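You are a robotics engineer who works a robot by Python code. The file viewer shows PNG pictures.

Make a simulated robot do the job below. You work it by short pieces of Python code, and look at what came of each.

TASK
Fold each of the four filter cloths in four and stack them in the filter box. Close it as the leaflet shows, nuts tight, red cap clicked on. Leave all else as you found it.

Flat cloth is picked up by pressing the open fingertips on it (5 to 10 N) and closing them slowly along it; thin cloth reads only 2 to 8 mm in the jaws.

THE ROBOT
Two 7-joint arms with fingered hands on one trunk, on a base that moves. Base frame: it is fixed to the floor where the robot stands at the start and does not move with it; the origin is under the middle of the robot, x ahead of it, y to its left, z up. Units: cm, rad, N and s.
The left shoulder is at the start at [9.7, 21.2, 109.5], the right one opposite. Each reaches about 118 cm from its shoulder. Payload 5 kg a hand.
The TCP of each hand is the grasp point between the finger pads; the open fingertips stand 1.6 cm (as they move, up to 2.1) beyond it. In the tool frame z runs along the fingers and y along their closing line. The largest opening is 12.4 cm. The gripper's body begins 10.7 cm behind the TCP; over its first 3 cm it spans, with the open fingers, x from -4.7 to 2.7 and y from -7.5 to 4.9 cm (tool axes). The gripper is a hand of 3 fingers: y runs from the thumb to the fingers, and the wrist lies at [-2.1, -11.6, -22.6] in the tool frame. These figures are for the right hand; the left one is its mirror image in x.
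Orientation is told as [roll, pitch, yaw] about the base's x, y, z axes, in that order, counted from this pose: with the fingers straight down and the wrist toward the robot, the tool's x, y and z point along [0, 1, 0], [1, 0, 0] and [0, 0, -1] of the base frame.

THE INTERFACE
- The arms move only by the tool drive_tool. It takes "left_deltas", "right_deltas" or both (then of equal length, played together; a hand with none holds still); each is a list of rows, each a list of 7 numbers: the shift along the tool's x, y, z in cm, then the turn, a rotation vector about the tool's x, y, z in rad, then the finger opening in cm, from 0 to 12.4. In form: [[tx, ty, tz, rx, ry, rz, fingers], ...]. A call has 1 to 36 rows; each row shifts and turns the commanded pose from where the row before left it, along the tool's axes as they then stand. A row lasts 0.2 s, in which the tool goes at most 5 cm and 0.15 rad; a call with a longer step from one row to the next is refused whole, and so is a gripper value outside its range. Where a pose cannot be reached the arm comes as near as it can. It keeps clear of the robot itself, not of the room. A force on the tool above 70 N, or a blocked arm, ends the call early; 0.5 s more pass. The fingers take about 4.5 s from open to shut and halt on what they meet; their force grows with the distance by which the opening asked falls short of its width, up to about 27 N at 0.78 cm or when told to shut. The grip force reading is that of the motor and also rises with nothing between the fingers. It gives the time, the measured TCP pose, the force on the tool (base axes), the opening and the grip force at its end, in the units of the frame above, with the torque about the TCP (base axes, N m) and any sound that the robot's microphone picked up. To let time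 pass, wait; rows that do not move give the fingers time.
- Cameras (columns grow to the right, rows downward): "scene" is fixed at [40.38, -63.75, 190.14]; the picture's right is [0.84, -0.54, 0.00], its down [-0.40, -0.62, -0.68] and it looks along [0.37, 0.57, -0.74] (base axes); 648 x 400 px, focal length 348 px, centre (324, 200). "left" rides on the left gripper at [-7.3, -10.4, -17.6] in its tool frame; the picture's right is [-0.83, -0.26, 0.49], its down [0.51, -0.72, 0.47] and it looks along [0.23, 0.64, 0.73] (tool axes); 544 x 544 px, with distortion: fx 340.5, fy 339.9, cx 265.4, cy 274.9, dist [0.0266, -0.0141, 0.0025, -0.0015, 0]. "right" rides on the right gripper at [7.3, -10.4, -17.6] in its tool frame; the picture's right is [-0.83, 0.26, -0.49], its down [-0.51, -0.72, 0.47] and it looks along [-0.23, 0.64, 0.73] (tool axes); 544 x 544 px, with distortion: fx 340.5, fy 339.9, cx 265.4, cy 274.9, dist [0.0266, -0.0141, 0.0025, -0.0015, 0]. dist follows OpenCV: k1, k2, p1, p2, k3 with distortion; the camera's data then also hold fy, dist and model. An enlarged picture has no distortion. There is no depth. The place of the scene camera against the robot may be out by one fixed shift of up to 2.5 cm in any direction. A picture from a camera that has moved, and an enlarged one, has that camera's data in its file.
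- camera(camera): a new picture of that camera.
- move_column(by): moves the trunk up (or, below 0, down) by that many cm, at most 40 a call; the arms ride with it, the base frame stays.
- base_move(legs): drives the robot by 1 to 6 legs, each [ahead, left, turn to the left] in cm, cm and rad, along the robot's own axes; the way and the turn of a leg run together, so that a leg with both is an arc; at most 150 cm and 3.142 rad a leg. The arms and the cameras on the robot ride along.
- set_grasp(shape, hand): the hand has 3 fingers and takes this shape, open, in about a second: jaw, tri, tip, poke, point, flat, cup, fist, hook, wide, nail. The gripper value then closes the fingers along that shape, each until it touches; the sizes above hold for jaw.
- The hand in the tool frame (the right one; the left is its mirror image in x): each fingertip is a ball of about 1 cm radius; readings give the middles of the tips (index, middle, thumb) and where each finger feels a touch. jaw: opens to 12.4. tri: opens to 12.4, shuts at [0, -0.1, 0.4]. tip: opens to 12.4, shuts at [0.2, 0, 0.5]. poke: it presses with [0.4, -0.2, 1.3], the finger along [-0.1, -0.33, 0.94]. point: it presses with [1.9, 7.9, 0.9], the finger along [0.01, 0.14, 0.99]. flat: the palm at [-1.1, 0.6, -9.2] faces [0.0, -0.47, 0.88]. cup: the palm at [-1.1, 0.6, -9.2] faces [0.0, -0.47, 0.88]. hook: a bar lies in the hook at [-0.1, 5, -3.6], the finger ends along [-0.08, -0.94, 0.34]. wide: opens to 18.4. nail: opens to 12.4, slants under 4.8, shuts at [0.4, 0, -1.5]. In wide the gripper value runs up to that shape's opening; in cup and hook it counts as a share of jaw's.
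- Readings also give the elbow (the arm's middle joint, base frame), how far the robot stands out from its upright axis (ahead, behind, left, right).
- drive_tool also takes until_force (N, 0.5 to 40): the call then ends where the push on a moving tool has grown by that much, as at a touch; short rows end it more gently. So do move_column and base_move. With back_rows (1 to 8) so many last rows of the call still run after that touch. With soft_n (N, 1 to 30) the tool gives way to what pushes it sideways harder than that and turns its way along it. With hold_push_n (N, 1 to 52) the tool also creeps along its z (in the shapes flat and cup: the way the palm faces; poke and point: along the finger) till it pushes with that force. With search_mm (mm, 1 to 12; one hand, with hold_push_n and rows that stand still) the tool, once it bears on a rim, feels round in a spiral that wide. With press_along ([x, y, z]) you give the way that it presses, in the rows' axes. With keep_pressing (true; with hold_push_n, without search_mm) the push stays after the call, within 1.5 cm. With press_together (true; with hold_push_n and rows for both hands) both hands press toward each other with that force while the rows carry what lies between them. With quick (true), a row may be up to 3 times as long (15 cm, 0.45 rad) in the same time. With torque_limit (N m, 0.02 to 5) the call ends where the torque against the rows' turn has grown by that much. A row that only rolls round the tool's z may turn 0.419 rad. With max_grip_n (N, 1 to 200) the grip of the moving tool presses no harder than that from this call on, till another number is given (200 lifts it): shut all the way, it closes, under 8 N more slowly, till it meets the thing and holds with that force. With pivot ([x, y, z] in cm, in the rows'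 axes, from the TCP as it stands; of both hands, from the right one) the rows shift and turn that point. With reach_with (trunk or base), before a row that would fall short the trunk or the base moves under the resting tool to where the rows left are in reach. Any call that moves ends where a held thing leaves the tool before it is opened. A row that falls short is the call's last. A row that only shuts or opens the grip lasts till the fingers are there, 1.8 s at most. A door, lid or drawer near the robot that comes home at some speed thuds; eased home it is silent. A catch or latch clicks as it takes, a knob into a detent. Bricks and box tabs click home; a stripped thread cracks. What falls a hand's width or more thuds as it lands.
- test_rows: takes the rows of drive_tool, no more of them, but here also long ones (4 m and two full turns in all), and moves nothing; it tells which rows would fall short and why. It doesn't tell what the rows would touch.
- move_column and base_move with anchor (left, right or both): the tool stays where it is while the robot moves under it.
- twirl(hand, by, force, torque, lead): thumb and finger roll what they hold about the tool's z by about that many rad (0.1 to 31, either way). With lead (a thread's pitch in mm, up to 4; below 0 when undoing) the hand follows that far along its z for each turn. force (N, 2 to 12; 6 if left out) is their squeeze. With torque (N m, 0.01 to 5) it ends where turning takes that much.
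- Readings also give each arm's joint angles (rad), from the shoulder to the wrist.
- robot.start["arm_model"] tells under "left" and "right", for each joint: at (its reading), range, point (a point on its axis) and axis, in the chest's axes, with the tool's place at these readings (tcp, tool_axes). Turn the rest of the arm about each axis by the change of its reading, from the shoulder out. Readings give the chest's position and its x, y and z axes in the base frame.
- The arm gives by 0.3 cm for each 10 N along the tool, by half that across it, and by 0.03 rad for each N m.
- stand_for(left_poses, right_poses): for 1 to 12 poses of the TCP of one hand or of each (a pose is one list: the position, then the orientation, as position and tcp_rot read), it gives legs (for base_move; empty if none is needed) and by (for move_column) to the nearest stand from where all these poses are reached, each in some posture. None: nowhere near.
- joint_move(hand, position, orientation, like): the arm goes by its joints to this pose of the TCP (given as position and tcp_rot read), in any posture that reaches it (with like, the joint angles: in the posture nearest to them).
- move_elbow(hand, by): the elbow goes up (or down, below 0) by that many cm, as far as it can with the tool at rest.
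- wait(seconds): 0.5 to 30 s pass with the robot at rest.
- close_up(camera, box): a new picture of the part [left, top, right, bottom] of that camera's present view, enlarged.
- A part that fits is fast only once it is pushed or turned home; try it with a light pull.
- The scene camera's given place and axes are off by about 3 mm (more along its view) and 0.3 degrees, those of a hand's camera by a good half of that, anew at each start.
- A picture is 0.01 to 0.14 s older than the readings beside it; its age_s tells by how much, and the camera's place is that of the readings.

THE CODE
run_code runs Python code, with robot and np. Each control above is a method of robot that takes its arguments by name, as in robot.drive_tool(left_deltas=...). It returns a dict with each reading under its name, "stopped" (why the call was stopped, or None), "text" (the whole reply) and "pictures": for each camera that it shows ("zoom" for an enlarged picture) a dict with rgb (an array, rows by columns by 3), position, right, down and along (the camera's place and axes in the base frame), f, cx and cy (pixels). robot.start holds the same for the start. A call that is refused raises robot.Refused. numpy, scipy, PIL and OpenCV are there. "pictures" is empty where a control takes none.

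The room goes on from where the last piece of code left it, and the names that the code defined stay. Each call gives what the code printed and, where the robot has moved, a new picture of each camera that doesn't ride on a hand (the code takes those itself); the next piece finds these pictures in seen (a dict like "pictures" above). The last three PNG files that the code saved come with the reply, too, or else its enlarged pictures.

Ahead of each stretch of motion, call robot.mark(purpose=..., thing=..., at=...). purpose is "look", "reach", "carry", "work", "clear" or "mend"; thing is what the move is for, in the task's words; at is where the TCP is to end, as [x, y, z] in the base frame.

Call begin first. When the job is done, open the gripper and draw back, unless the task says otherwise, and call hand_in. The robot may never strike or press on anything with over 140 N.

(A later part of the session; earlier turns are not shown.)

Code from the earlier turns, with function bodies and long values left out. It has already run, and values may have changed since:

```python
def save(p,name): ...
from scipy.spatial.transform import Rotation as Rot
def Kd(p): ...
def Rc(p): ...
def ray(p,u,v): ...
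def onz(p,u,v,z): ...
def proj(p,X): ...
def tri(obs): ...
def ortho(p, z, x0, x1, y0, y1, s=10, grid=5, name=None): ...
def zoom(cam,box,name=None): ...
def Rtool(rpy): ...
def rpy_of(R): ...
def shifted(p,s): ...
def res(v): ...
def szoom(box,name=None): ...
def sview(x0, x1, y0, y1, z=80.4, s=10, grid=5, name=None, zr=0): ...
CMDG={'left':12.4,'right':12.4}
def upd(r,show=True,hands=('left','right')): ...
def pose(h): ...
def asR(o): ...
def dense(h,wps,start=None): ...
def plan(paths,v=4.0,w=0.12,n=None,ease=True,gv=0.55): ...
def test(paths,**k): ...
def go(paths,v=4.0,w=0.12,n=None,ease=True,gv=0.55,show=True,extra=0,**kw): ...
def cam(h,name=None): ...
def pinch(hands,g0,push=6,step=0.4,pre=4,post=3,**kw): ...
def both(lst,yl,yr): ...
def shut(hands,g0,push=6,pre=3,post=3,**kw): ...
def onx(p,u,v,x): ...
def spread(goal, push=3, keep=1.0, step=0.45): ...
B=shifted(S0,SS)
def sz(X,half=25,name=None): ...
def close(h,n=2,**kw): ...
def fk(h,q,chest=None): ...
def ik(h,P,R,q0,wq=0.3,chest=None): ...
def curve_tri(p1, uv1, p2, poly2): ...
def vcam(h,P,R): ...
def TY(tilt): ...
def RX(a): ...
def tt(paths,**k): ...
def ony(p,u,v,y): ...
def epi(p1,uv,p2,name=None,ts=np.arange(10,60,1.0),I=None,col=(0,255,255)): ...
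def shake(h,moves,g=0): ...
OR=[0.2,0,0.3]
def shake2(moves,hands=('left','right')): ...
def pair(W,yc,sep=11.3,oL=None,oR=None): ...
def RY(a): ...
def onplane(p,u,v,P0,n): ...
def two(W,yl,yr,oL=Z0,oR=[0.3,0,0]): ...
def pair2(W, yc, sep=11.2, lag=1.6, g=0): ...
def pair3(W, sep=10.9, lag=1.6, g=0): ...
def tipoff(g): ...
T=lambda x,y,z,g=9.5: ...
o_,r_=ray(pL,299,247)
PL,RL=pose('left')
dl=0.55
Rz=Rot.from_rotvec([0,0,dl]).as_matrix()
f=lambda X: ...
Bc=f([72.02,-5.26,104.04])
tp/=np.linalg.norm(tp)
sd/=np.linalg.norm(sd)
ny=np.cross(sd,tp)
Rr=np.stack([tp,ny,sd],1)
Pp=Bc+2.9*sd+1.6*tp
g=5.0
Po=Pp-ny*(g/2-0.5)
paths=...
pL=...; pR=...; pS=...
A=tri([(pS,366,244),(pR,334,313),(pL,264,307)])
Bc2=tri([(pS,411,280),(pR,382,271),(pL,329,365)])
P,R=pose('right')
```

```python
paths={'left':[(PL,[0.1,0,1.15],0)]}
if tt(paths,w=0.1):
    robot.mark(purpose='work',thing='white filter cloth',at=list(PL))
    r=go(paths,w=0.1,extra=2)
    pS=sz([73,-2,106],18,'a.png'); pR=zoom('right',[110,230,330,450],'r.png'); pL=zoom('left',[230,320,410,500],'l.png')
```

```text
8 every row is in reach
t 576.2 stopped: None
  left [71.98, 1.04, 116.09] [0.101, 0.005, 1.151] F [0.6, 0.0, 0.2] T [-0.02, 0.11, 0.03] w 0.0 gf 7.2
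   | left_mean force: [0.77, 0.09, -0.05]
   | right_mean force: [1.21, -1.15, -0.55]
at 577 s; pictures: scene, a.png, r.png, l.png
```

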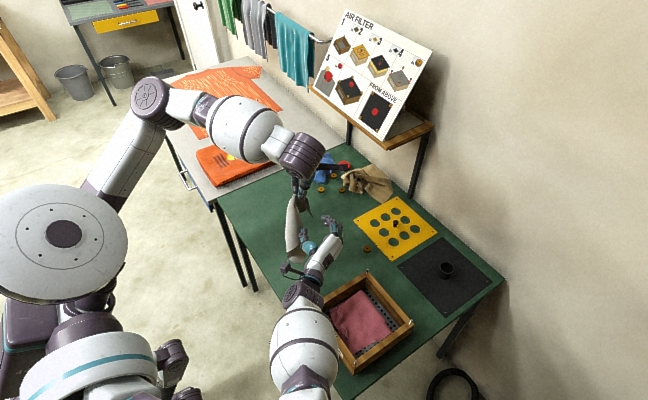

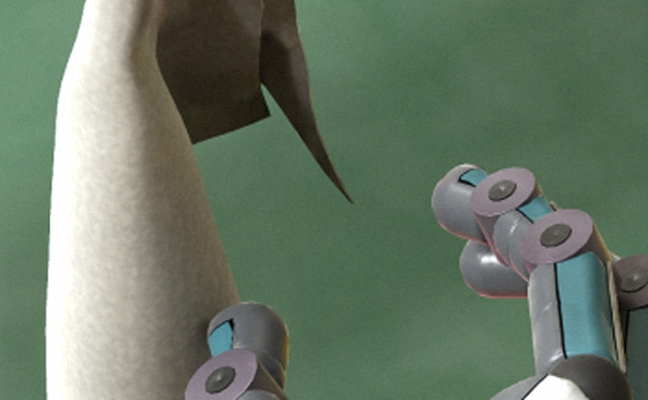

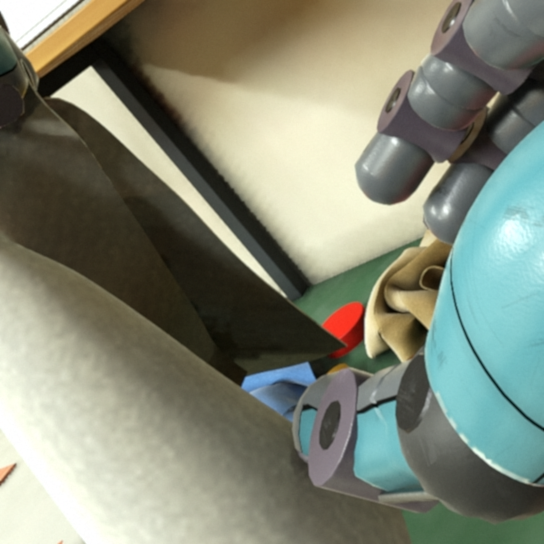

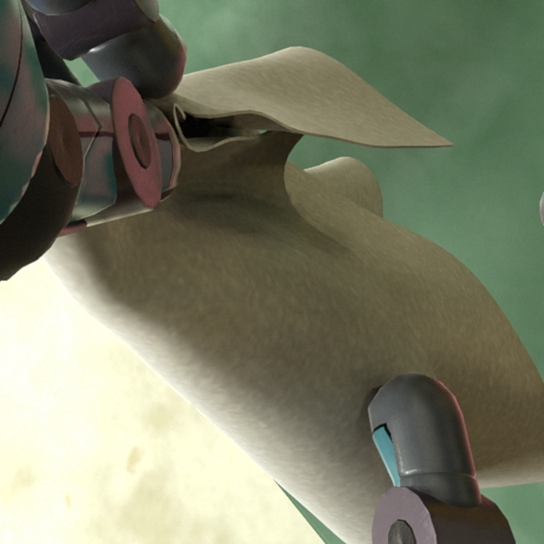

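```python
paths={'left':[(PL,[-0.3,0,0.85],0),(PL,[-0.7,0,0.45],0)],'right':[([72.3,-8,108],[1.25,-0.15,-0.1],4),([72,-8.5,111],[1.15,0,0],3)]}
if tt(paths,v=1.6,w=0.12):
    robot.mark(purpose='reach',thing='white filter cloth',at=[72,-8.5,111])
    r=go(paths,v=1.6,w=0.12,extra=2)
    pS=sz([72,-2,110],14,'a.png'); pR=zoom('right',[100,220,330,450],'r.png'); pL=zoom('left',[240,320,380,460],'l.png')
```

```text
11 every row is in reach
t 580.5 stopped: None
  left [71.94, 1.05, 116.09] [-0.693, -0.005, 0.449] F [0.7, -0.3, -0.1] T [0.06, 0.12, -0.02] w 0.0 gf 6.9
  right [72.02, -8.5, 111.04] [1.15, 0.002, -0.004] F [0.7, -1.0, -0.9] T [0.15, 0.0, 0.13] w 3.15 gf 0.0
   | left_mean force: [0.79, -0.71, 0.27]
   | right_mean force: [0.86, -1.06, -0.84]
at 581 s; pictures: scene, a.png, r.png, l.png
```

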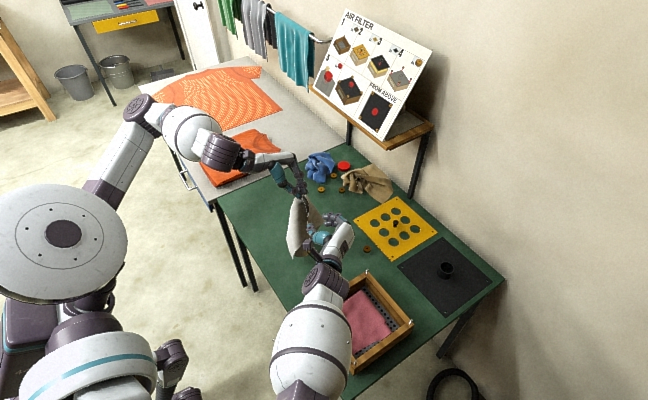

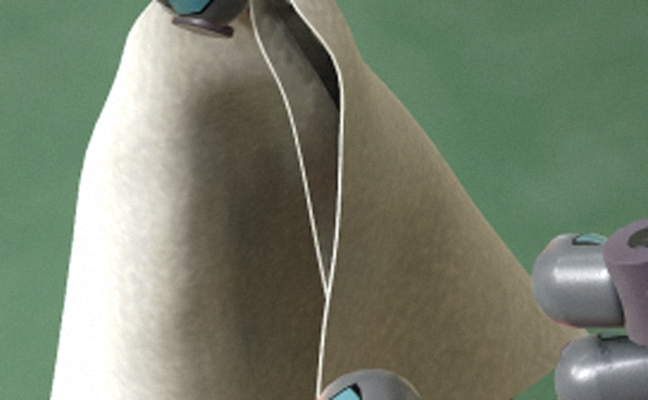

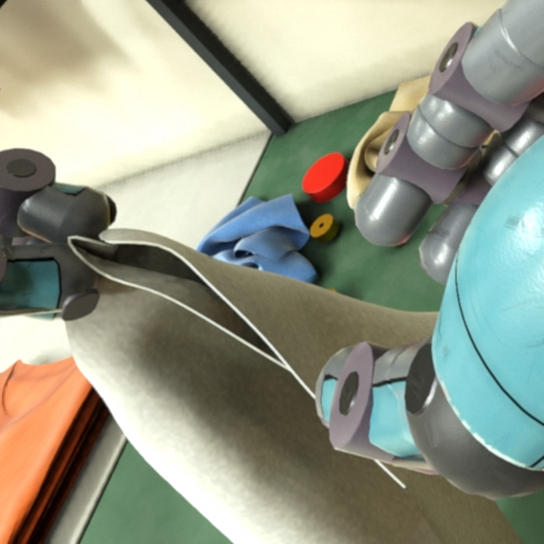

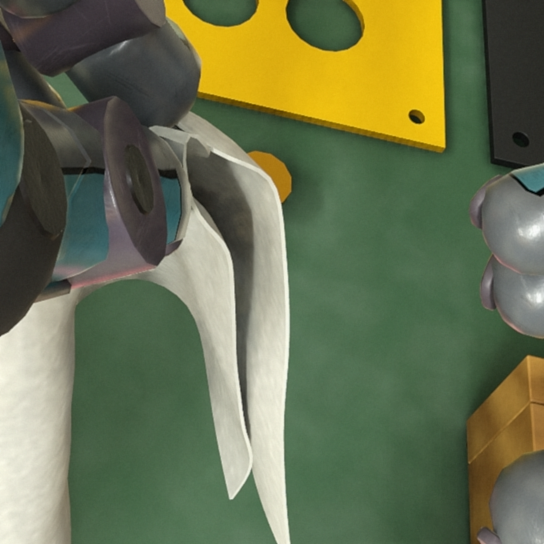

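```python
LA=[(195,200),(228,250),(237,320),(242,400),(250,465),(232,498)];LB=[(210,152),(272,180),(286,260),(289,360),(283,450),(290,544)]
SA=[(252,20),(285,95),(305,190),(328,295)];SB=[(295,5),(338,70),(341,160),(328,295),(318,400)]
PL,RL=pose('left')
for nm,pts,Lp,Sp in (('A',[(105,277),(130,285),(160,293),(195,312),(225,330),(288,368)],LA,SA),('B',[(130,241),(160,246),(200,272),(250,322),(290,368),(405,487)],LB,SB)):
    for uv in pts:
        a=curve_tri(pR,uv,pL,Lp);b=curve_tri(pR,uv,pS,Sp);print(nm,uv,a[0],a[1],b[0],b[1],'r',np.linalg.norm(a[0]-PL).round(1))
pL0=cam('left','l.png')
```

```text
A (105, 277) [ 71.4  -0.8 114.9] 0.0 [ 70.2  -3.3 116.1] 0.0 r 2.3
A (130, 285) [ 71.5  -1.1 114.3] 0.0 [ 69.3  -5.6 116.6] 0.0 r 2.8
A (160, 293) [ 71.7  -1.5 113.5] 0.01 [ 67.3 -10.2 118.5] 0.0 r 3.6
A (195, 312) [ 71.7  -1.9 112.4] 0.0 [ 68.  -9. 117.] 0.04 r 4.7
A (225, 330) [ 71.7  -2.2 111.4] 0.01 [ 68.5  -8.2 115.6] 0.06 r 5.7
A (288, 368) [ 71.7  -2.9 109. ] 0.01 [ 70.6  -4.6 110.5] 0.15 r 8.1
B (130, 241) [ 72.5  -1.  114.8] 0.12 [ 68.9  -7.9 118.3] 0.0 r 2.5
B (160, 246) [ 73.   -1.1 114. ] 0.07 [ 72.   -2.9 115. ] 0.12 r 3.2
B (200, 272) [ 72.5  -2.5 113.2] 0.01 [ 71.3  -4.1 114.3] 0.19 r 4.6
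B (250, 322) [ 71.8  -3.2 111.4] 0.01 [ 76.2   4.8 105.4] 0.12 r 6.3
B (290, 368) [ 71.2  -3.7 109.7] 0.01 [81.6 15.3 93.3] 0.0 r 8.0
B (405, 487) [ 69.9  -5.1 104.8] 0.1 [79.3 13.3 82.1] 0.29 r 13.0
at 582 s; pictures: l.png
```

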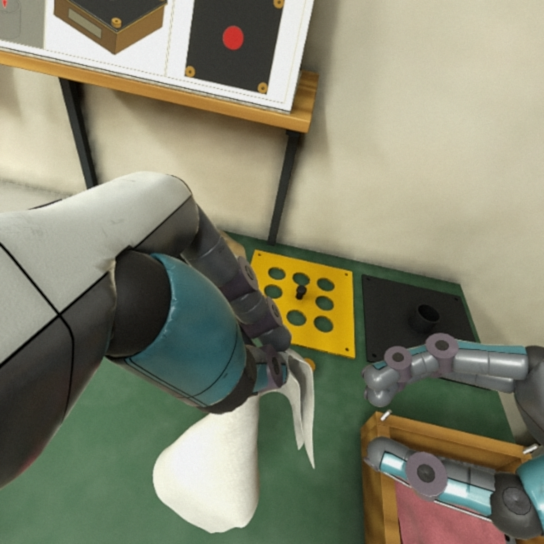

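```python
Rz=Rot.from_rotvec([0,0,0.7]).as_matrix()
E=PL+Rz@(np.array([72.1,-2.2,112.8])-PL);sd=Rz@np.array([0.75,0.6,-0.3]);tp=Rz@np.array([0.08,0.3,0.95]);tp/=np.linalg.norm(tp);sd-=tp*(tp@sd);sd/=np.linalg.norm(sd)
Rr=np.stack([tp,np.cross(sd,tp),sd],1);print(E,rpy_of(Rr))
paths={'left':[(PL,[-0.7,0,0.9],0),(PL,[-0.7,0,1.15],0)],'right':[([72.8,-7,112.5],[1.22,-0.1,-0.08],3.2),(E-1.5*sd,Rr,3.2)]}
if tt(paths,v=1.4,w=0.11):
    r=go(paths,v=1.4,w=0.11,extra=2)
    pS=sz([73,-2,111],14,'a.png'); pR=zoom('right',[130,230,350,450],'r.png'); pL=zoom('left',[240,310,400,470],'l.png')
```

```text
[ 74.16  -1.33 112.8 ] [ 1.31 -0.18 -0.14]
9 every row is in reach
t 584.0 stopped: None
  left [71.96, 1.01, 116.04] [-0.696, 0.007, 1.15] F [0.6, -0.2, 0.2] T [0.02, 0.13, 0.04] w 0.0 gf 6.6
  right [73.8, -2.77, 113.19] [1.307, -0.178, -0.136] F [1.1, -1.3, -0.8] T [0.12, -0.04, 0.25] w 3.19 gf 0.0
   | left_mean force: [0.65, -0.06, 0.0]
   | right_mean force: [1.06, -1.48, -0.85]
at 585 s; pictures: scene, a.png, r.png, l.png
```

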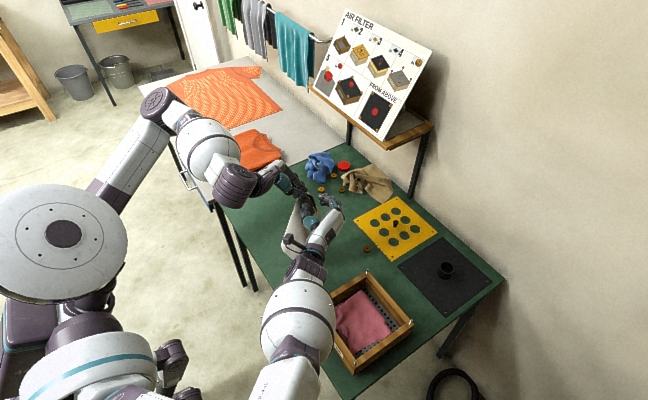

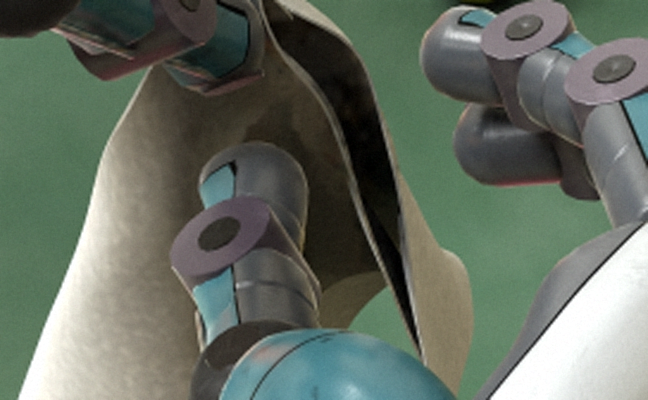

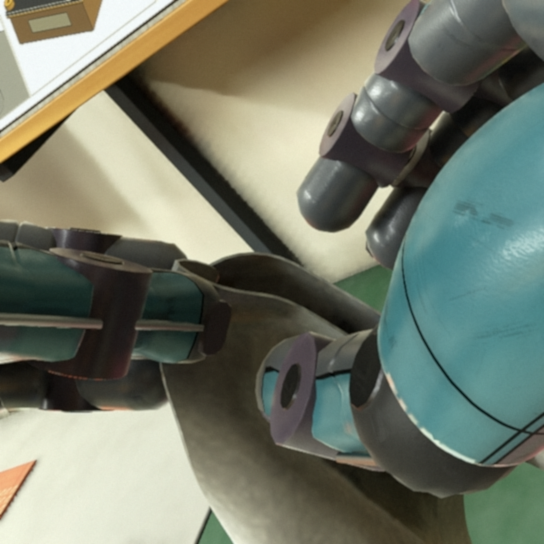

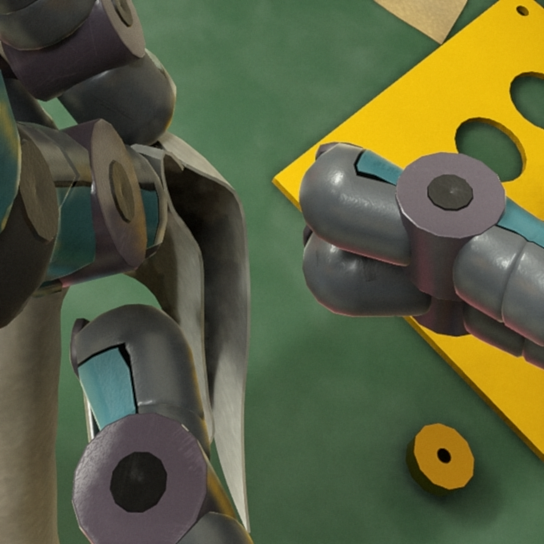

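```python
P,R=pose('right')
LA=[(168,200),(198,250),(204,320),(208,400),(212,440)];LB=[(185,170),(232,190),(245,230),(250,310),(246,420),(248,530)]
for nm,pts,Lp in (('A',[(240,291),(275,296),(310,311),(345,330)],LA),('B',[(250,254),(290,261),(330,285),(375,312)],LB)):
    for uv in pts:
        a=curve_tri(pR,uv,pL,Lp);print(nm,uv,R.T@(a[0]-P),a[1],a[2],'r',np.linalg.norm(a[0]-PL).round(1))
print('L tcp',R.T@(pose('left')[0]-P))
```

```text
A (240, 291) [ 2.33 -1.    0.5 ] 0.0 [192. 240.] r 2.8
A (275, 296) [ 1.37 -0.56  0.75] 0.1 [198. 250.] r 3.5
A (310, 311) [ 0.12 -0.15  1.49] 0.14 [198. 250.] r 4.4
A (345, 330) [-1.39  0.29  2.42] 0.13 [198. 250.] r 5.9
B (250, 254) [2.38 0.11 0.65] 0.0 [236. 202.] r 3.2
B (290, 261) [1.38 0.38 0.66] 0.1 [244. 228.] r 4.0
B (330, 285) [-0.25  1.    1.66] 0.06 [244. 228.] r 5.2
B (375, 312) [-2.47  1.79  2.95] 0.01 [244. 227.] r 7.5
L tcp [ 4.02 -1.79  2.54]
at 585 s; pictures: none, as the robot has not moved
```

```python
robot.mark(purpose='reach',thing='white filter cloth',at=list(P+R@[-6.5,0.2,2.9]))
r=go({'right':[(P+R@[0,0.2,2.9],R,2.6)]},v=1.3)
close('right',3,max_grip_n=1.5)
pS=sz([73,-2,111],14,'a.png'); pR=zoom('right',[130,230,350,450],'r.png'); pL=zoom('left',[240,310,400,470],'l.png')
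```

```text
t 586.2 stopped: None
  right [74.56, -0.05, 112.41] [1.307, -0.178, -0.136] F [1.1, -1.7, -0.9] T [0.11, -0.03, 0.3] w 2.81 gf 0.0
t 588.2 stopped: None
  right [74.56, -0.06, 112.43] [1.307, -0.178, -0.136] F [1.0, -1.9, -0.7] T [0.1, -0.02, 0.31] w 0.0 gf 1.2
   | left_mean force: [0.93, 0.04, 0.13]
   | right_mean force: [1.05, -1.76, -0.73]
   tips [[0.95, 0.46, 0.59], [-1.49, 0.49, 0.48], [-0.1, -1.3, 0.52]]
at 589 s; pictures: scene, a.png, r.png, l.png
```

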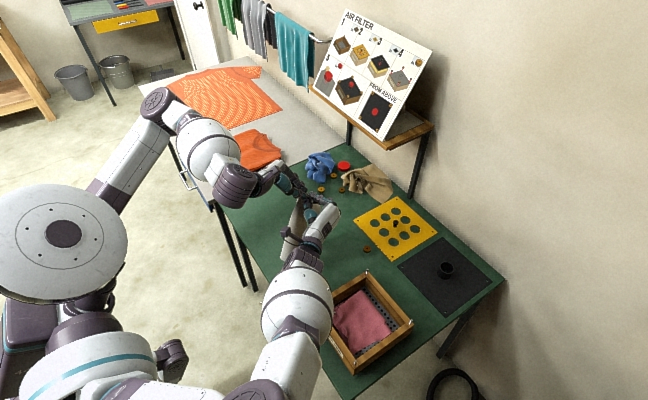

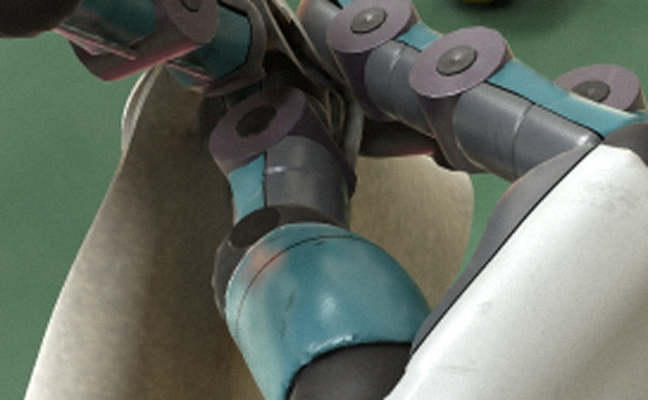

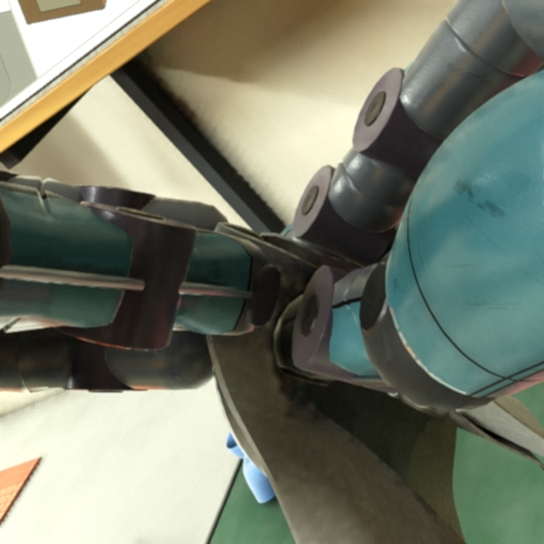

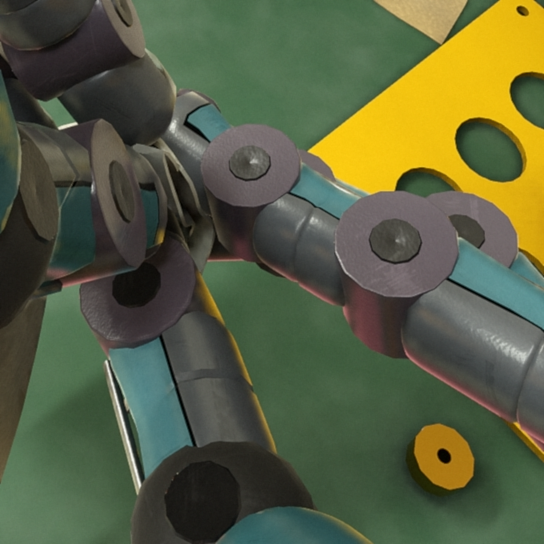

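```python
robot.mark(purpose='work',thing='white filter cloth',at=list(P+R@[-6.7,0.5,2.0]))
r=robot.drive_tool(right_deltas=[[-0.4,0.03,-0.06,0,0,0,0]]*8,until_force=4.5);upd(r)
print(r['right_fingertips'],np.linalg.norm(pose('left')[0]-pose('right')[0]))
pS=sz([73,-2,110],14,'a.png'); pR=zoom('right',[130,230,350,450],'r.png'); pL=zoom('left',[240,310,400,470],'l.png')
```

```text
t 590.6 stopped: stopped in row 5 (right hand): the force on the tool changed by as much as was asked; the commanded pose now lies on the row's line, as far along as the tool got
  left [72.04, 1.01, 115.86] [-0.697, 0.007, 1.149] F [1.1, -0.2, -1.3] T [0.04, 0.13, 0.03] w 0.0 gf 7.0
  right [74.79, -0.45, 111.5] [1.307, -0.176, -0.136] F [0.7, -1.4, 0.6] T [0.1, -0.01, 0.3] w 0.0 gf 1.6
[[0.99, 0.46, 0.5], [-1.49, 0.49, 0.48], [-0.18, -1.4, 0.58]] 5.357583410456621
at 592 s; pictures: scene, a.png, r.png, l.png
```

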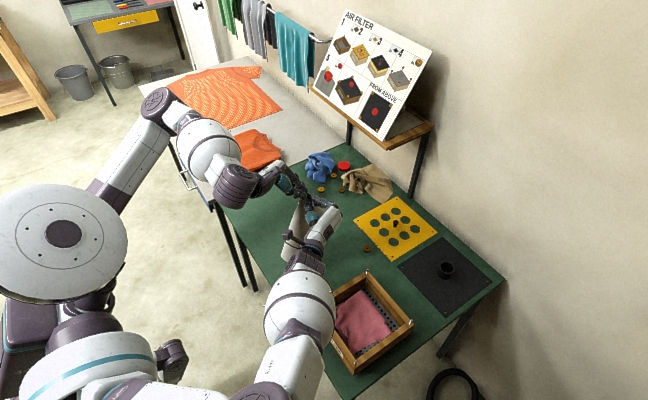

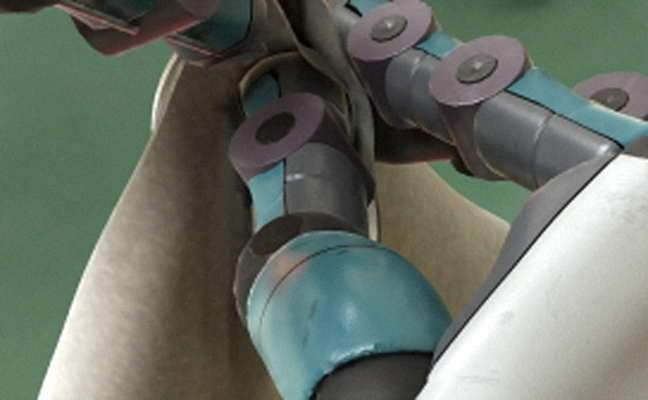

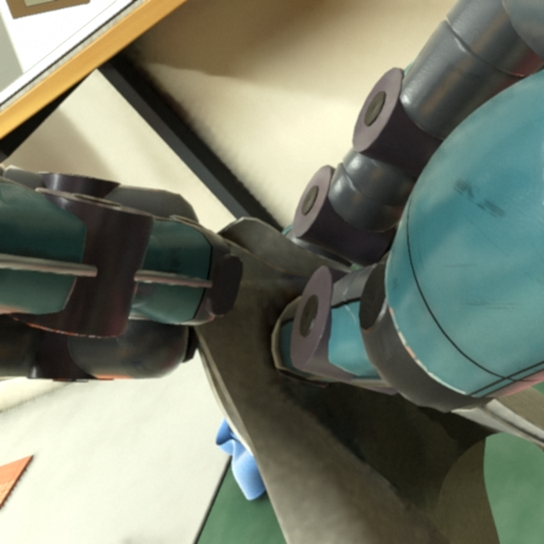

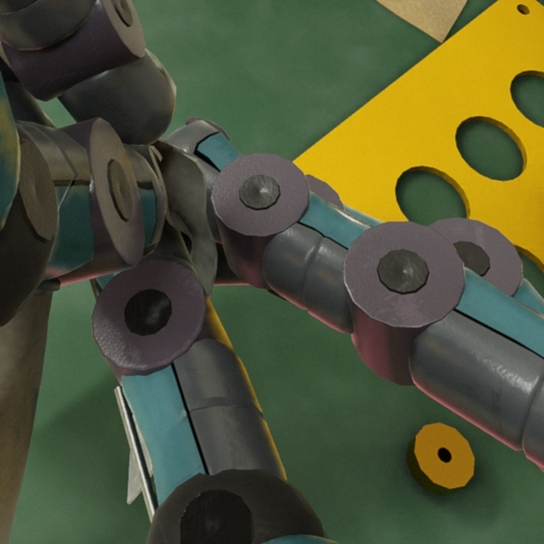

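```python
r=robot.drive_tool(right_deltas=[[0.2,0,0,0,0,0,0.2]]+[[0,0,0,0,0,0,0.2]]*4);upd(r);CMDG['right']=0.2
print(r['right_fingertips'])
r=robot.drive_tool(right_deltas=[[-0.4,0.03,-0.06,0,0,0,0.2]]*7,until_force=3.5);upd(r)
print(r['right_fingertips'],np.linalg.norm(pose('left')[0]-pose('right')[0]))
pS=sz([73,-2,109],14,'a.png'); pR=zoom('right',[130,230,400,500],'r.png'); pL=zoom('left',[240,310,400,470],'l.png')
```

```text
t 594.4 stopped: None
  left [72.03, 0.97, 115.9] [-0.697, 0.007, 1.149] F [0.8, -0.3, -0.1] T [0.04, 0.15, 0.06] w 0.0 gf 7.1
  right [74.72, -0.45, 111.69] [1.307, -0.178, -0.136] F [1.2, -1.4, -0.6] T [0.1, -0.03, 0.27] w 0.0 gf 1.3
   | left_mean force: [0.81, -0.14, -0.09]
   | right_mean force: [1.17, -1.52, -0.42]
[[0.99, 0.46, 0.5], [-1.49, 0.49, 0.48], [-0.18, -1.4, 0.58]]
t 595.7 stopped: stopped in row 3 (right hand): the force on the tool changed by as much as was asked; the commanded pose now lies on the row's line, as far along as the tool got
  left [72.09, 0.93, 115.74] [-0.697, 0.007, 1.149] F [1.1, -0.3, -1.5] T [0.03, 0.11, 0.02] w 0.0 gf 6.7
  right [74.77, -0.62, 111.34] [1.307, -0.178, -0.136] F [0.6, -1.3, 0.9] T [0.11, -0.01, 0.29] w 0.0 gf 2.1
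[[0.99, 0.46, 0.5], [-1.49, 0.49, 0.48], [-0.18, -1.4, 0.58]] 5.380046468200798
at 596 s; pictures: scene, a.png, r.png, l.png
```

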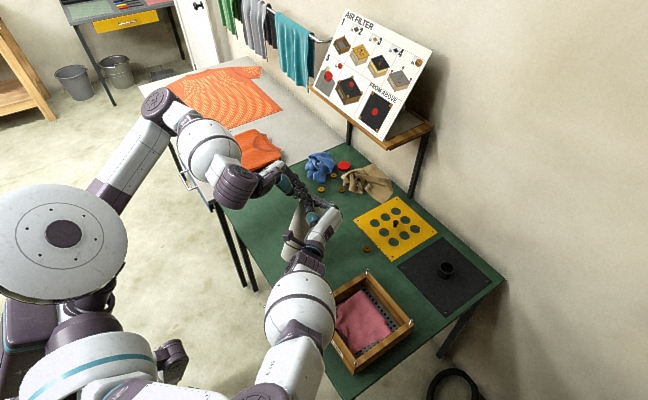

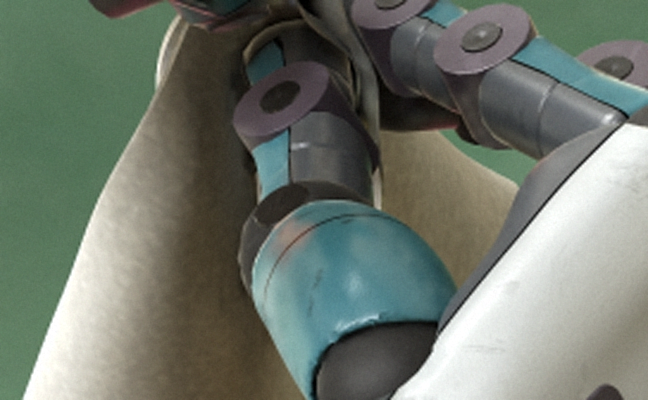

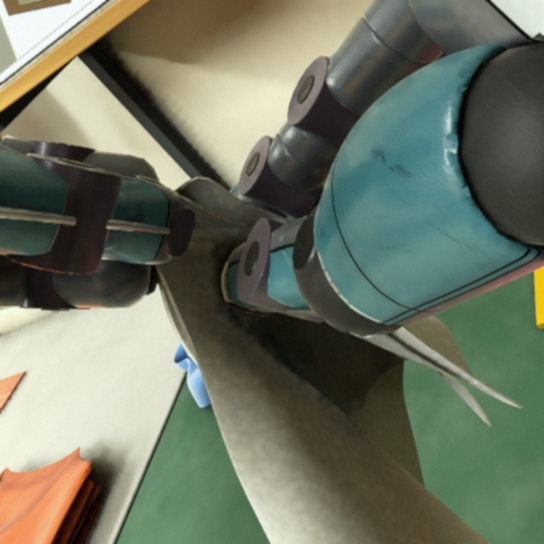

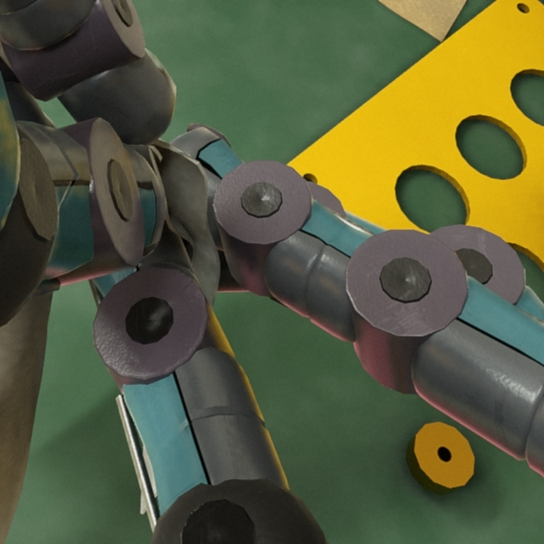

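```python
r=robot.drive_tool(right_deltas=[[0.25,0,0,0,0,0,0.45]]+[[0,0,0,0,0,0,0.45]]*2);upd(r);CMDG['right']=0.45
print(r['right_fingertips'])
if r['right_grip_width']>0.15:
    r=robot.drive_tool(right_deltas=[[-0.4,0.03,-0.09,0,0,0,0.45]]*7,until_force=3.0);upd(r)
print(r['right_fingertips'],np.linalg.norm(pose('left')[0]-pose('right')[0]))
pS=sz([73,-2,109],14,'a.png'); pR=zoom('right',[130,230,400,500],'r.png'); pL=zoom('left',[240,310,400,470],'l.png')
```

```text
t 599.5 stopped: None
  left [72.09, 0.92, 115.77] [-0.697, 0.007, 1.149] F [0.5, -0.1, 0.1] T [0.02, 0.11, 0.02] w 0.0 gf 7.3
  right [74.77, -0.51, 111.51] [1.307, -0.178, -0.136] F [1.0, -1.3, -0.8] T [0.1, -0.02, 0.25] w 0.49 gf 0.0
   | left_mean force: [0.68, -0.2, -0.01]
   | right_mean force: [1.13, -1.45, -0.69]
[[0.84, 1.27, 0.46], [-1.48, 1.24, 0.48], [0.04, -1.28, 0.41]]
t 601.4 stopped: None
  left [72.09, 0.92, 115.76] [-0.697, 0.007, 1.149] F [0.4, -0.3, 0.2] T [0.03, 0.13, 0.04] w 0.0 gf 7.1
  right [75.27, -1.93, 109.09] [1.309, -0.178, -0.136] F [1.0, -1.1, -0.8] T [0.11, -0.03, 0.22] w 0.49 gf 0.0
[[0.91, 1.26, 0.52], [-1.48, 1.24, 0.48], [0.04, -1.28, 0.41]] 7.919835856884912
at 602 s; pictures: scene, a.png, r.png, l.png
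```

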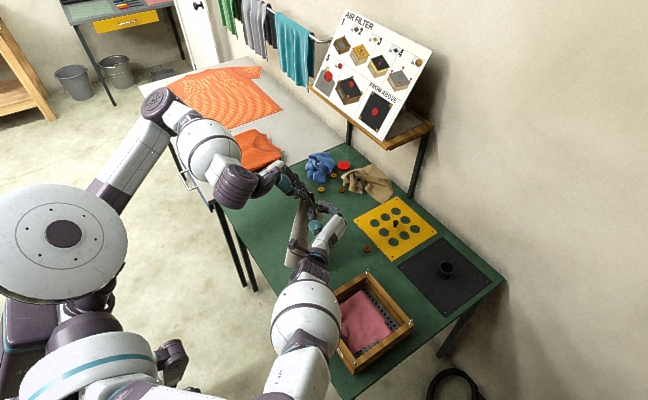

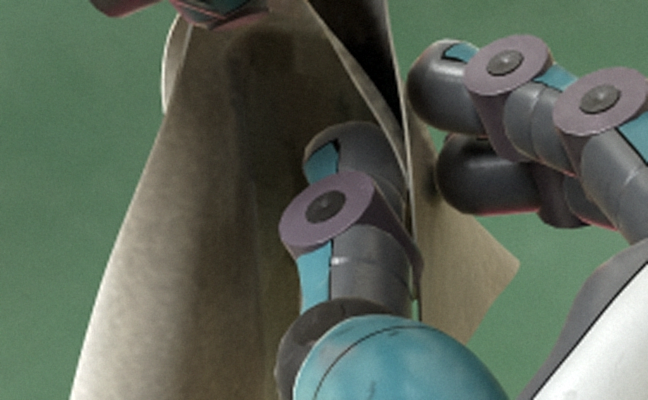

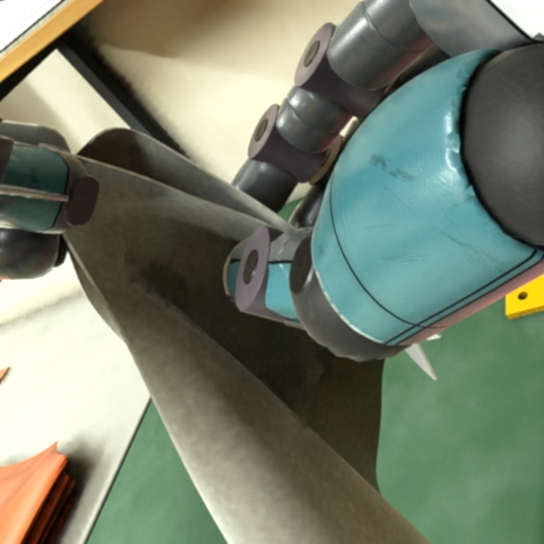

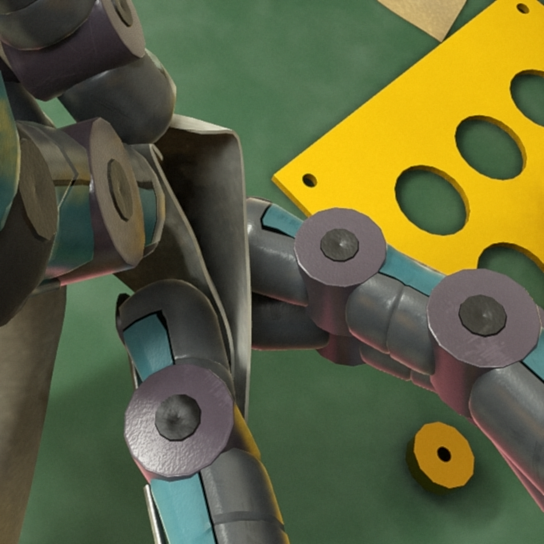

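```python
P,R=pose('right');PL,RL=pose('left')
pR2=zoom('right',[300,365,380,445],'r.png')
for uv in [(440,337),(436,379)]:
    o_,r_=ray(pR,*uv)
    for t in np.arange(20,26,0.7):
        X=o_+t*r_;print(uv,R.T@(X-P),np.linalg.norm(X-PL).round(1),proj(pS,X).round(),proj(pL,X).round())
pS2=sz([74,-3,105],9,'a.png');pL2=zoom('left',[260,380,360,480],'l.png')
```

```text
(440, 337) [-3.85 -2.18 -3.26] 12.0 [[432. 409.]] [[242. 567.]]
(440, 337) [-4.24 -1.89 -2.76] 12.2 [[441. 404.]] [[240. 547.]]
(440, 337) [-4.64 -1.6  -2.26] 12.5 [[449. 398.]] [[238. 527.]]
(440, 337) [-5.03 -1.31 -1.76] 12.8 [[458. 393.]] [[236. 509.]]
(440, 337) [-5.43 -1.03 -1.26] 13.2 [[467. 388.]] [[234. 491.]]
(440, 337) [-5.82 -0.74 -0.76] 13.5 [[475. 383.]] [[233. 474.]]
(440, 337) [-6.22 -0.45 -0.26] 13.9 [[483. 378.]] [[231. 458.]]
(440, 337) [-6.61 -0.16  0.24] 14.3 [[492. 373.]] [[229. 443.]]
(440, 337) [-7.01  0.13  0.74] 14.8 [[500. 368.]] [[228. 429.]]
(436, 379) [-4.11 -3.15 -2.95] 12.2 [[389. 430.]] [[199. 585.]]
(436, 379) [-4.52 -2.9  -2.44] 12.4 [[397. 425.]] [[196. 565.]]
(436, 379) [-4.92 -2.64 -1.93] 12.7 [[404. 420.]] [[194. 546.]]
(436, 379) [-5.33 -2.39 -1.41] 13.0 [[412. 416.]] [[192. 527.]]
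(436, 379) [-5.73 -2.13 -0.9 ] 13.4 [[419. 411.]] [[190. 510.]]
(436, 379) [-6.13 -1.88 -0.39] 13.7 [[427. 406.]] [[188. 493.]]
(436, 379) [-6.54 -1.62  0.12] 14.1 [[434. 402.]] [[186. 478.]]
(436, 379) [-6.94 -1.37  0.63] 14.5 [[441. 398.]] [[184. 463.]]
(436, 379) [-7.35 -1.11  1.14] 15.0 [[448. 393.]] [[182. 448.]]
at 602 s; pictures: r.png, a.png, l.png
```

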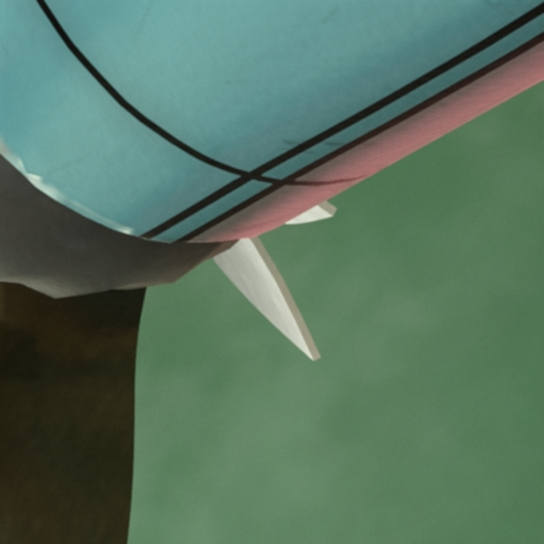

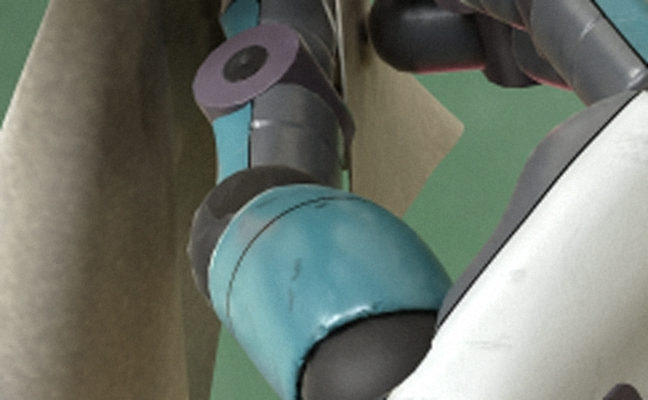

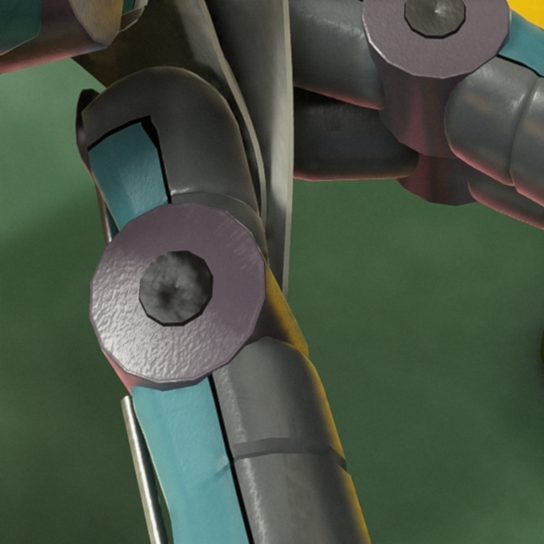

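```python
r=robot.drive_tool(right_deltas=[[-0.41,-0.04,-0.03,0,0,0,0.45]]*8,until_force=3.0);upd(r)
print(np.linalg.norm(pose('left')[0]-pose('right')[0]))
pS=sz([74,-3,106],11,'a.png'); pR=zoom('right',[200,260,380,440],'r.png'); pL=zoom('left',[240,330,400,490],'l.png')
```

```text
t 603.6 stopped: None
  left [72.1, 0.92, 115.76] [-0.697, 0.007, 1.149] F [0.9, -0.2, 0.2] T [0.01, 0.19, 0.03] w 0.0 gf 7.1
  right [75.33, -3.09, 106.06] [1.309, -0.178, -0.138] F [1.3, -1.1, -1.0] T [0.13, -0.05, 0.25] w 0.49 gf 0.0
10.98193971937563
at 604 s; pictures: scene, a.png, r.png, l.png
```

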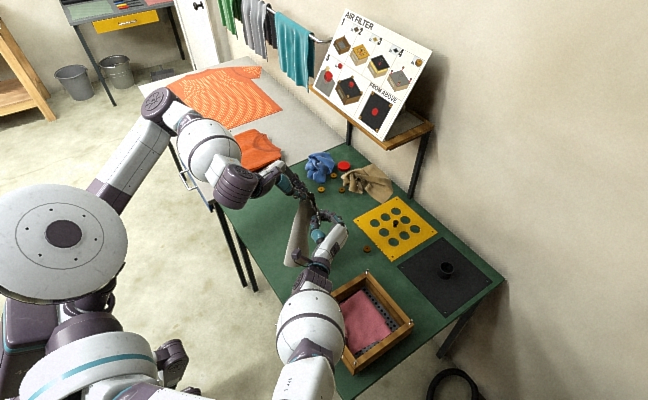

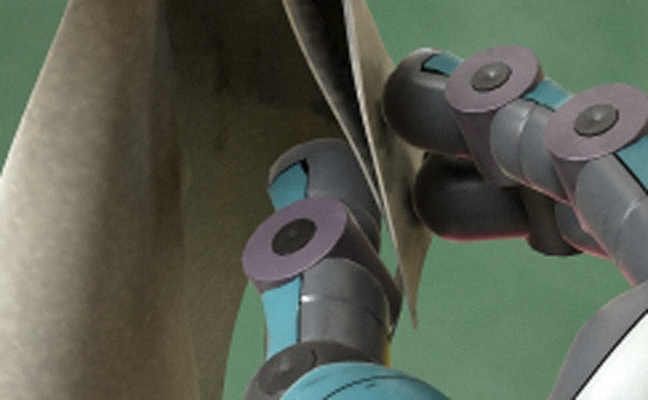

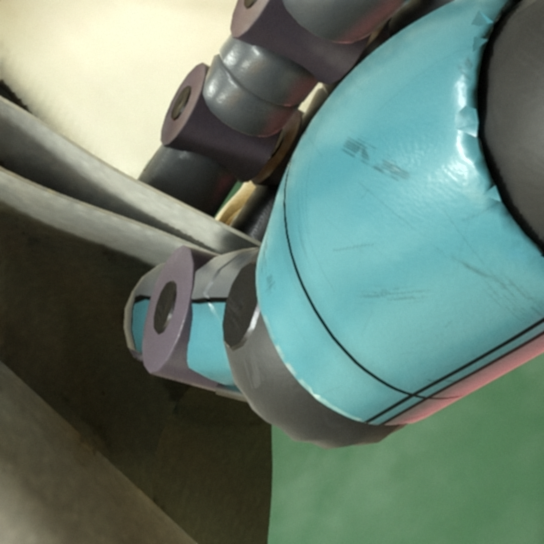

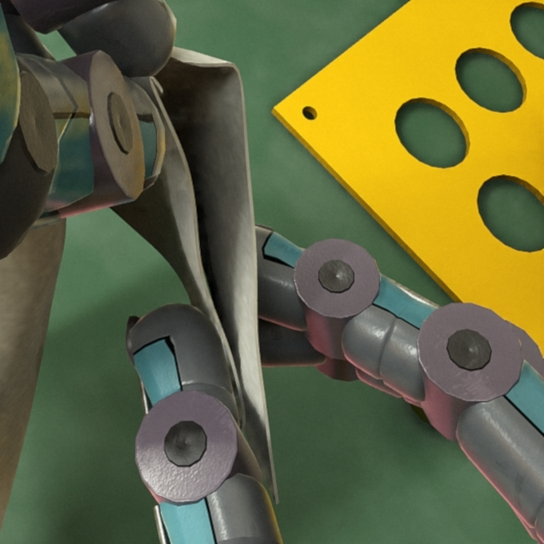

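```python
P,R=pose('right')
X=tri([(pS,415,328),(pL,276,502)]);print('B',X,R.T@(X[0]-P),np.linalg.norm(X[0]-PL))
pS2=szoom([*(proj(B,P)[0]+[-7,-2]),*(proj(B,P)[0]+[12,10])],'a.png');pL2=zoom('left',[285,420,345,480],'l.png')
for z in (-0.5,-1,-1.5,-2,-2.5):
    for x in (0,-1,-2): print((x,z),proj(pS2,P+R@[x,-0.25,z]).round(),proj(pL2,P+R@[x,-0.25,z]).round(),end='; ')
    print()
```

```text
B (array([ 73.71,  -6.33, 105.81]), [0.0, 0.0]) [-0.93 -1.18 -3.3 ] 12.414279178751285
(0, -0.5) [[289. 161.]] [[215. 130.]]; (-1, -0.5) [[303. 199.]] [[221. 184.]]; (-2, -0.5) [[317. 236.]] [[226. 235.]]; 
(0, -1) [[299. 175.]] [[249. 177.]]; (-1, -1) [[313. 213.]] [[254. 230.]]; (-2, -1) [[326. 250.]] [[258. 281.]]; 
(0, -1.5) [[308. 189.]] [[283. 225.]]; (-1, -1.5) [[322. 227.]] [[288. 278.]]; (-2, -1.5) [[336. 264.]] [[292. 329.]]; 
(0, -2) [[317. 203.]] [[319. 275.]]; (-1, -2) [[331. 240.]] [[323. 327.]]; (-2, -2) [[345. 278.]] [[326. 377.]]; 
(0, -2.5) [[327. 217.]] [[356. 326.]]; (-1, -2.5) [[341. 255.]] [[358. 378.]]; (-2, -2.5) [[354. 292.]] [[361. 427.]];
at 604 s; pictures: a.png, l.png
```

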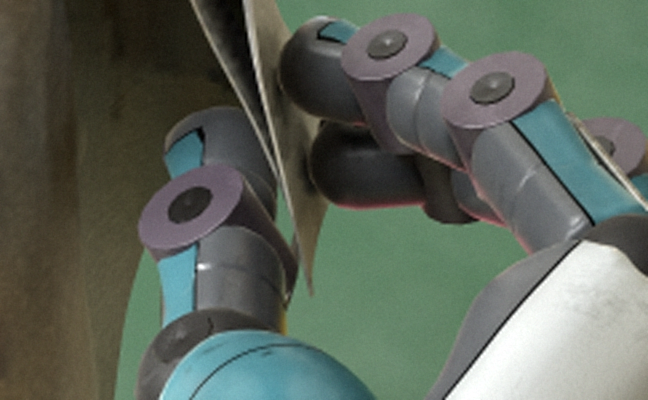

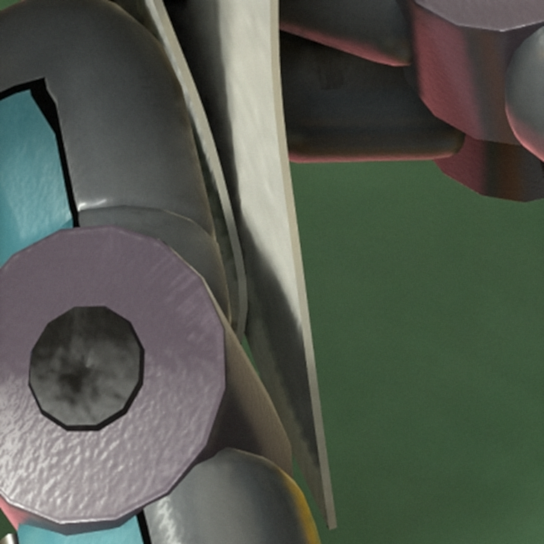

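```python
r=robot.drive_tool(right_deltas=[[0,-0.2,-0.4,0,0,0,0.45]]*2);upd(r,show=False)
close('right',3,max_grip_n=7)
print(np.linalg.norm(pose('left')[0]-pose('right')[0]))
pS=sz([74,-3,106],9,'a.png'); pL=zoom('left',[270,390,370,490],'l.png')
```

```text
t 606.0 stopped: None
  right [74.77, -3.75, 106.13] [1.307, -0.178, -0.136] F [1.3, -1.2, -0.5] T [0.1, 0.0, 0.28] w 0.0 gf 6.7
   | left_mean force: [0.81, -0.05, 0.03]
   | right_mean force: [1.32, -1.2, -0.62]
   tips [[0.91, 0.78, 0.51], [-1.55, 0.61, 0.61], [-0.09, -0.93, 0.48]]
11.039719199327498
at 607 s; pictures: scene, a.png, l.png
```

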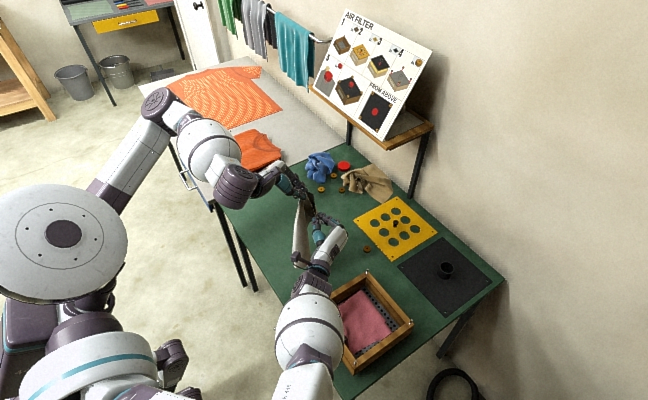

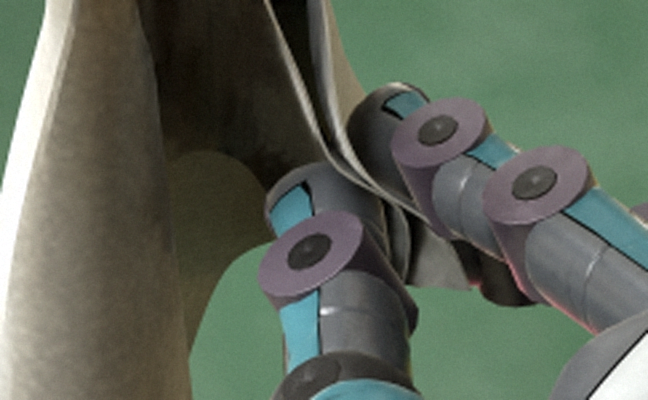

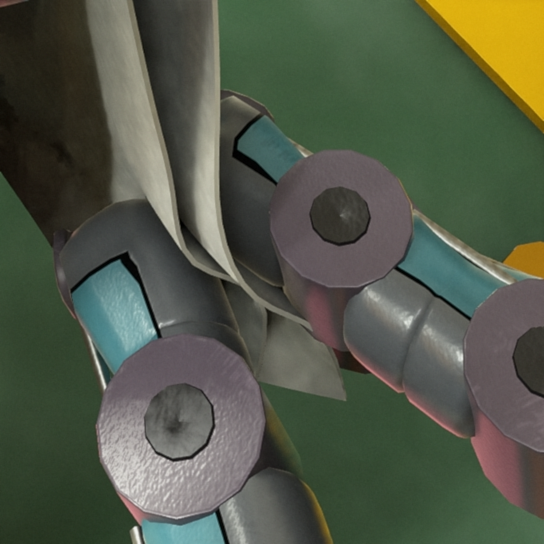

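```python
OL2=[-0.8,0,0.0]
def pair4(W,sep=10.8,lag=0.0,g=0,oR=None):
    # W: (x,yc,z,pitch,a[,orientation of left]); a = direction from the hands along the cloth (0 down, + toward -x)
    L=[];R_=[]
    for w in W:
        x,yc,z,p,a=w[:5];RL_=Rtool(w[5]) if len(w)>5 else RY(p)@Rtool(OL2)
        d=np.array([-np.sin(a),0,-np.cos(a)])*lag/2+[0,sep/2,0];C=np.array([x,yc,z])
        L.append((C+d,RL_,g));R_.append((C-d,RY(p)@Rtool(oR or OR),g))
    return {'left':L,'right':R_}
c=pair4([(61,-15,119,0,0),(58.5,-27,118.5,0,0)])
paths={'left':[([70,-0.5,117.5],[-0.72,0,0.8],0),([66,-3.5,118.8],[-0.76,0,0.4],0)]+c['left'],
       'right':[([71.7,-7.6,109.5],[1.0,-0.1,0],0),([66.6,-13.4,114.5],[0.6,0,0.15],0)]+c['right']}
if tt(paths,v=2.6):
    d=np.linalg.norm(plan.trace['left'][0]-plan.trace['right'][0],axis=1);print(d)
    robot.mark(purpose='carry',thing='white filter cloth',at=[58.5,-32.4,118.5])
    r=go(paths,v=2.6,extra=4)
    pS=sz([60,-27,100],45,'a.png'); pR=cam('right','r.png'); pL=cam('left','l.png')
```

```text
17 every row is in reach
[11.03 10.98 10.91 10.81 10.74 10.73 10.78 10.81 10.72 10.67 10.74 10.89
 10.97 10.97 10.92 10.85 10.8 ]
t 611.9 stopped: None
  left [58.45, -21.69, 118.6] [-0.801, 0.0, 0.0] F [0.9, -2.8, 0.3] T [0.02, 0.14, -0.1] w 0.0 gf 6.8
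  right [58.51, -32.46, 118.44] [0.201, 0.0, 0.302] F [0.4, 2.5, -0.8] T [0.05, 0.05, -0.01] w 0.0 gf 6.7
   | left_mean force: [0.9, -2.9, 0.26]
   | right_mean force: [0.33, 2.35, -0.58]
at 613 s; pictures: scene, a.png, r.png, l.png
```

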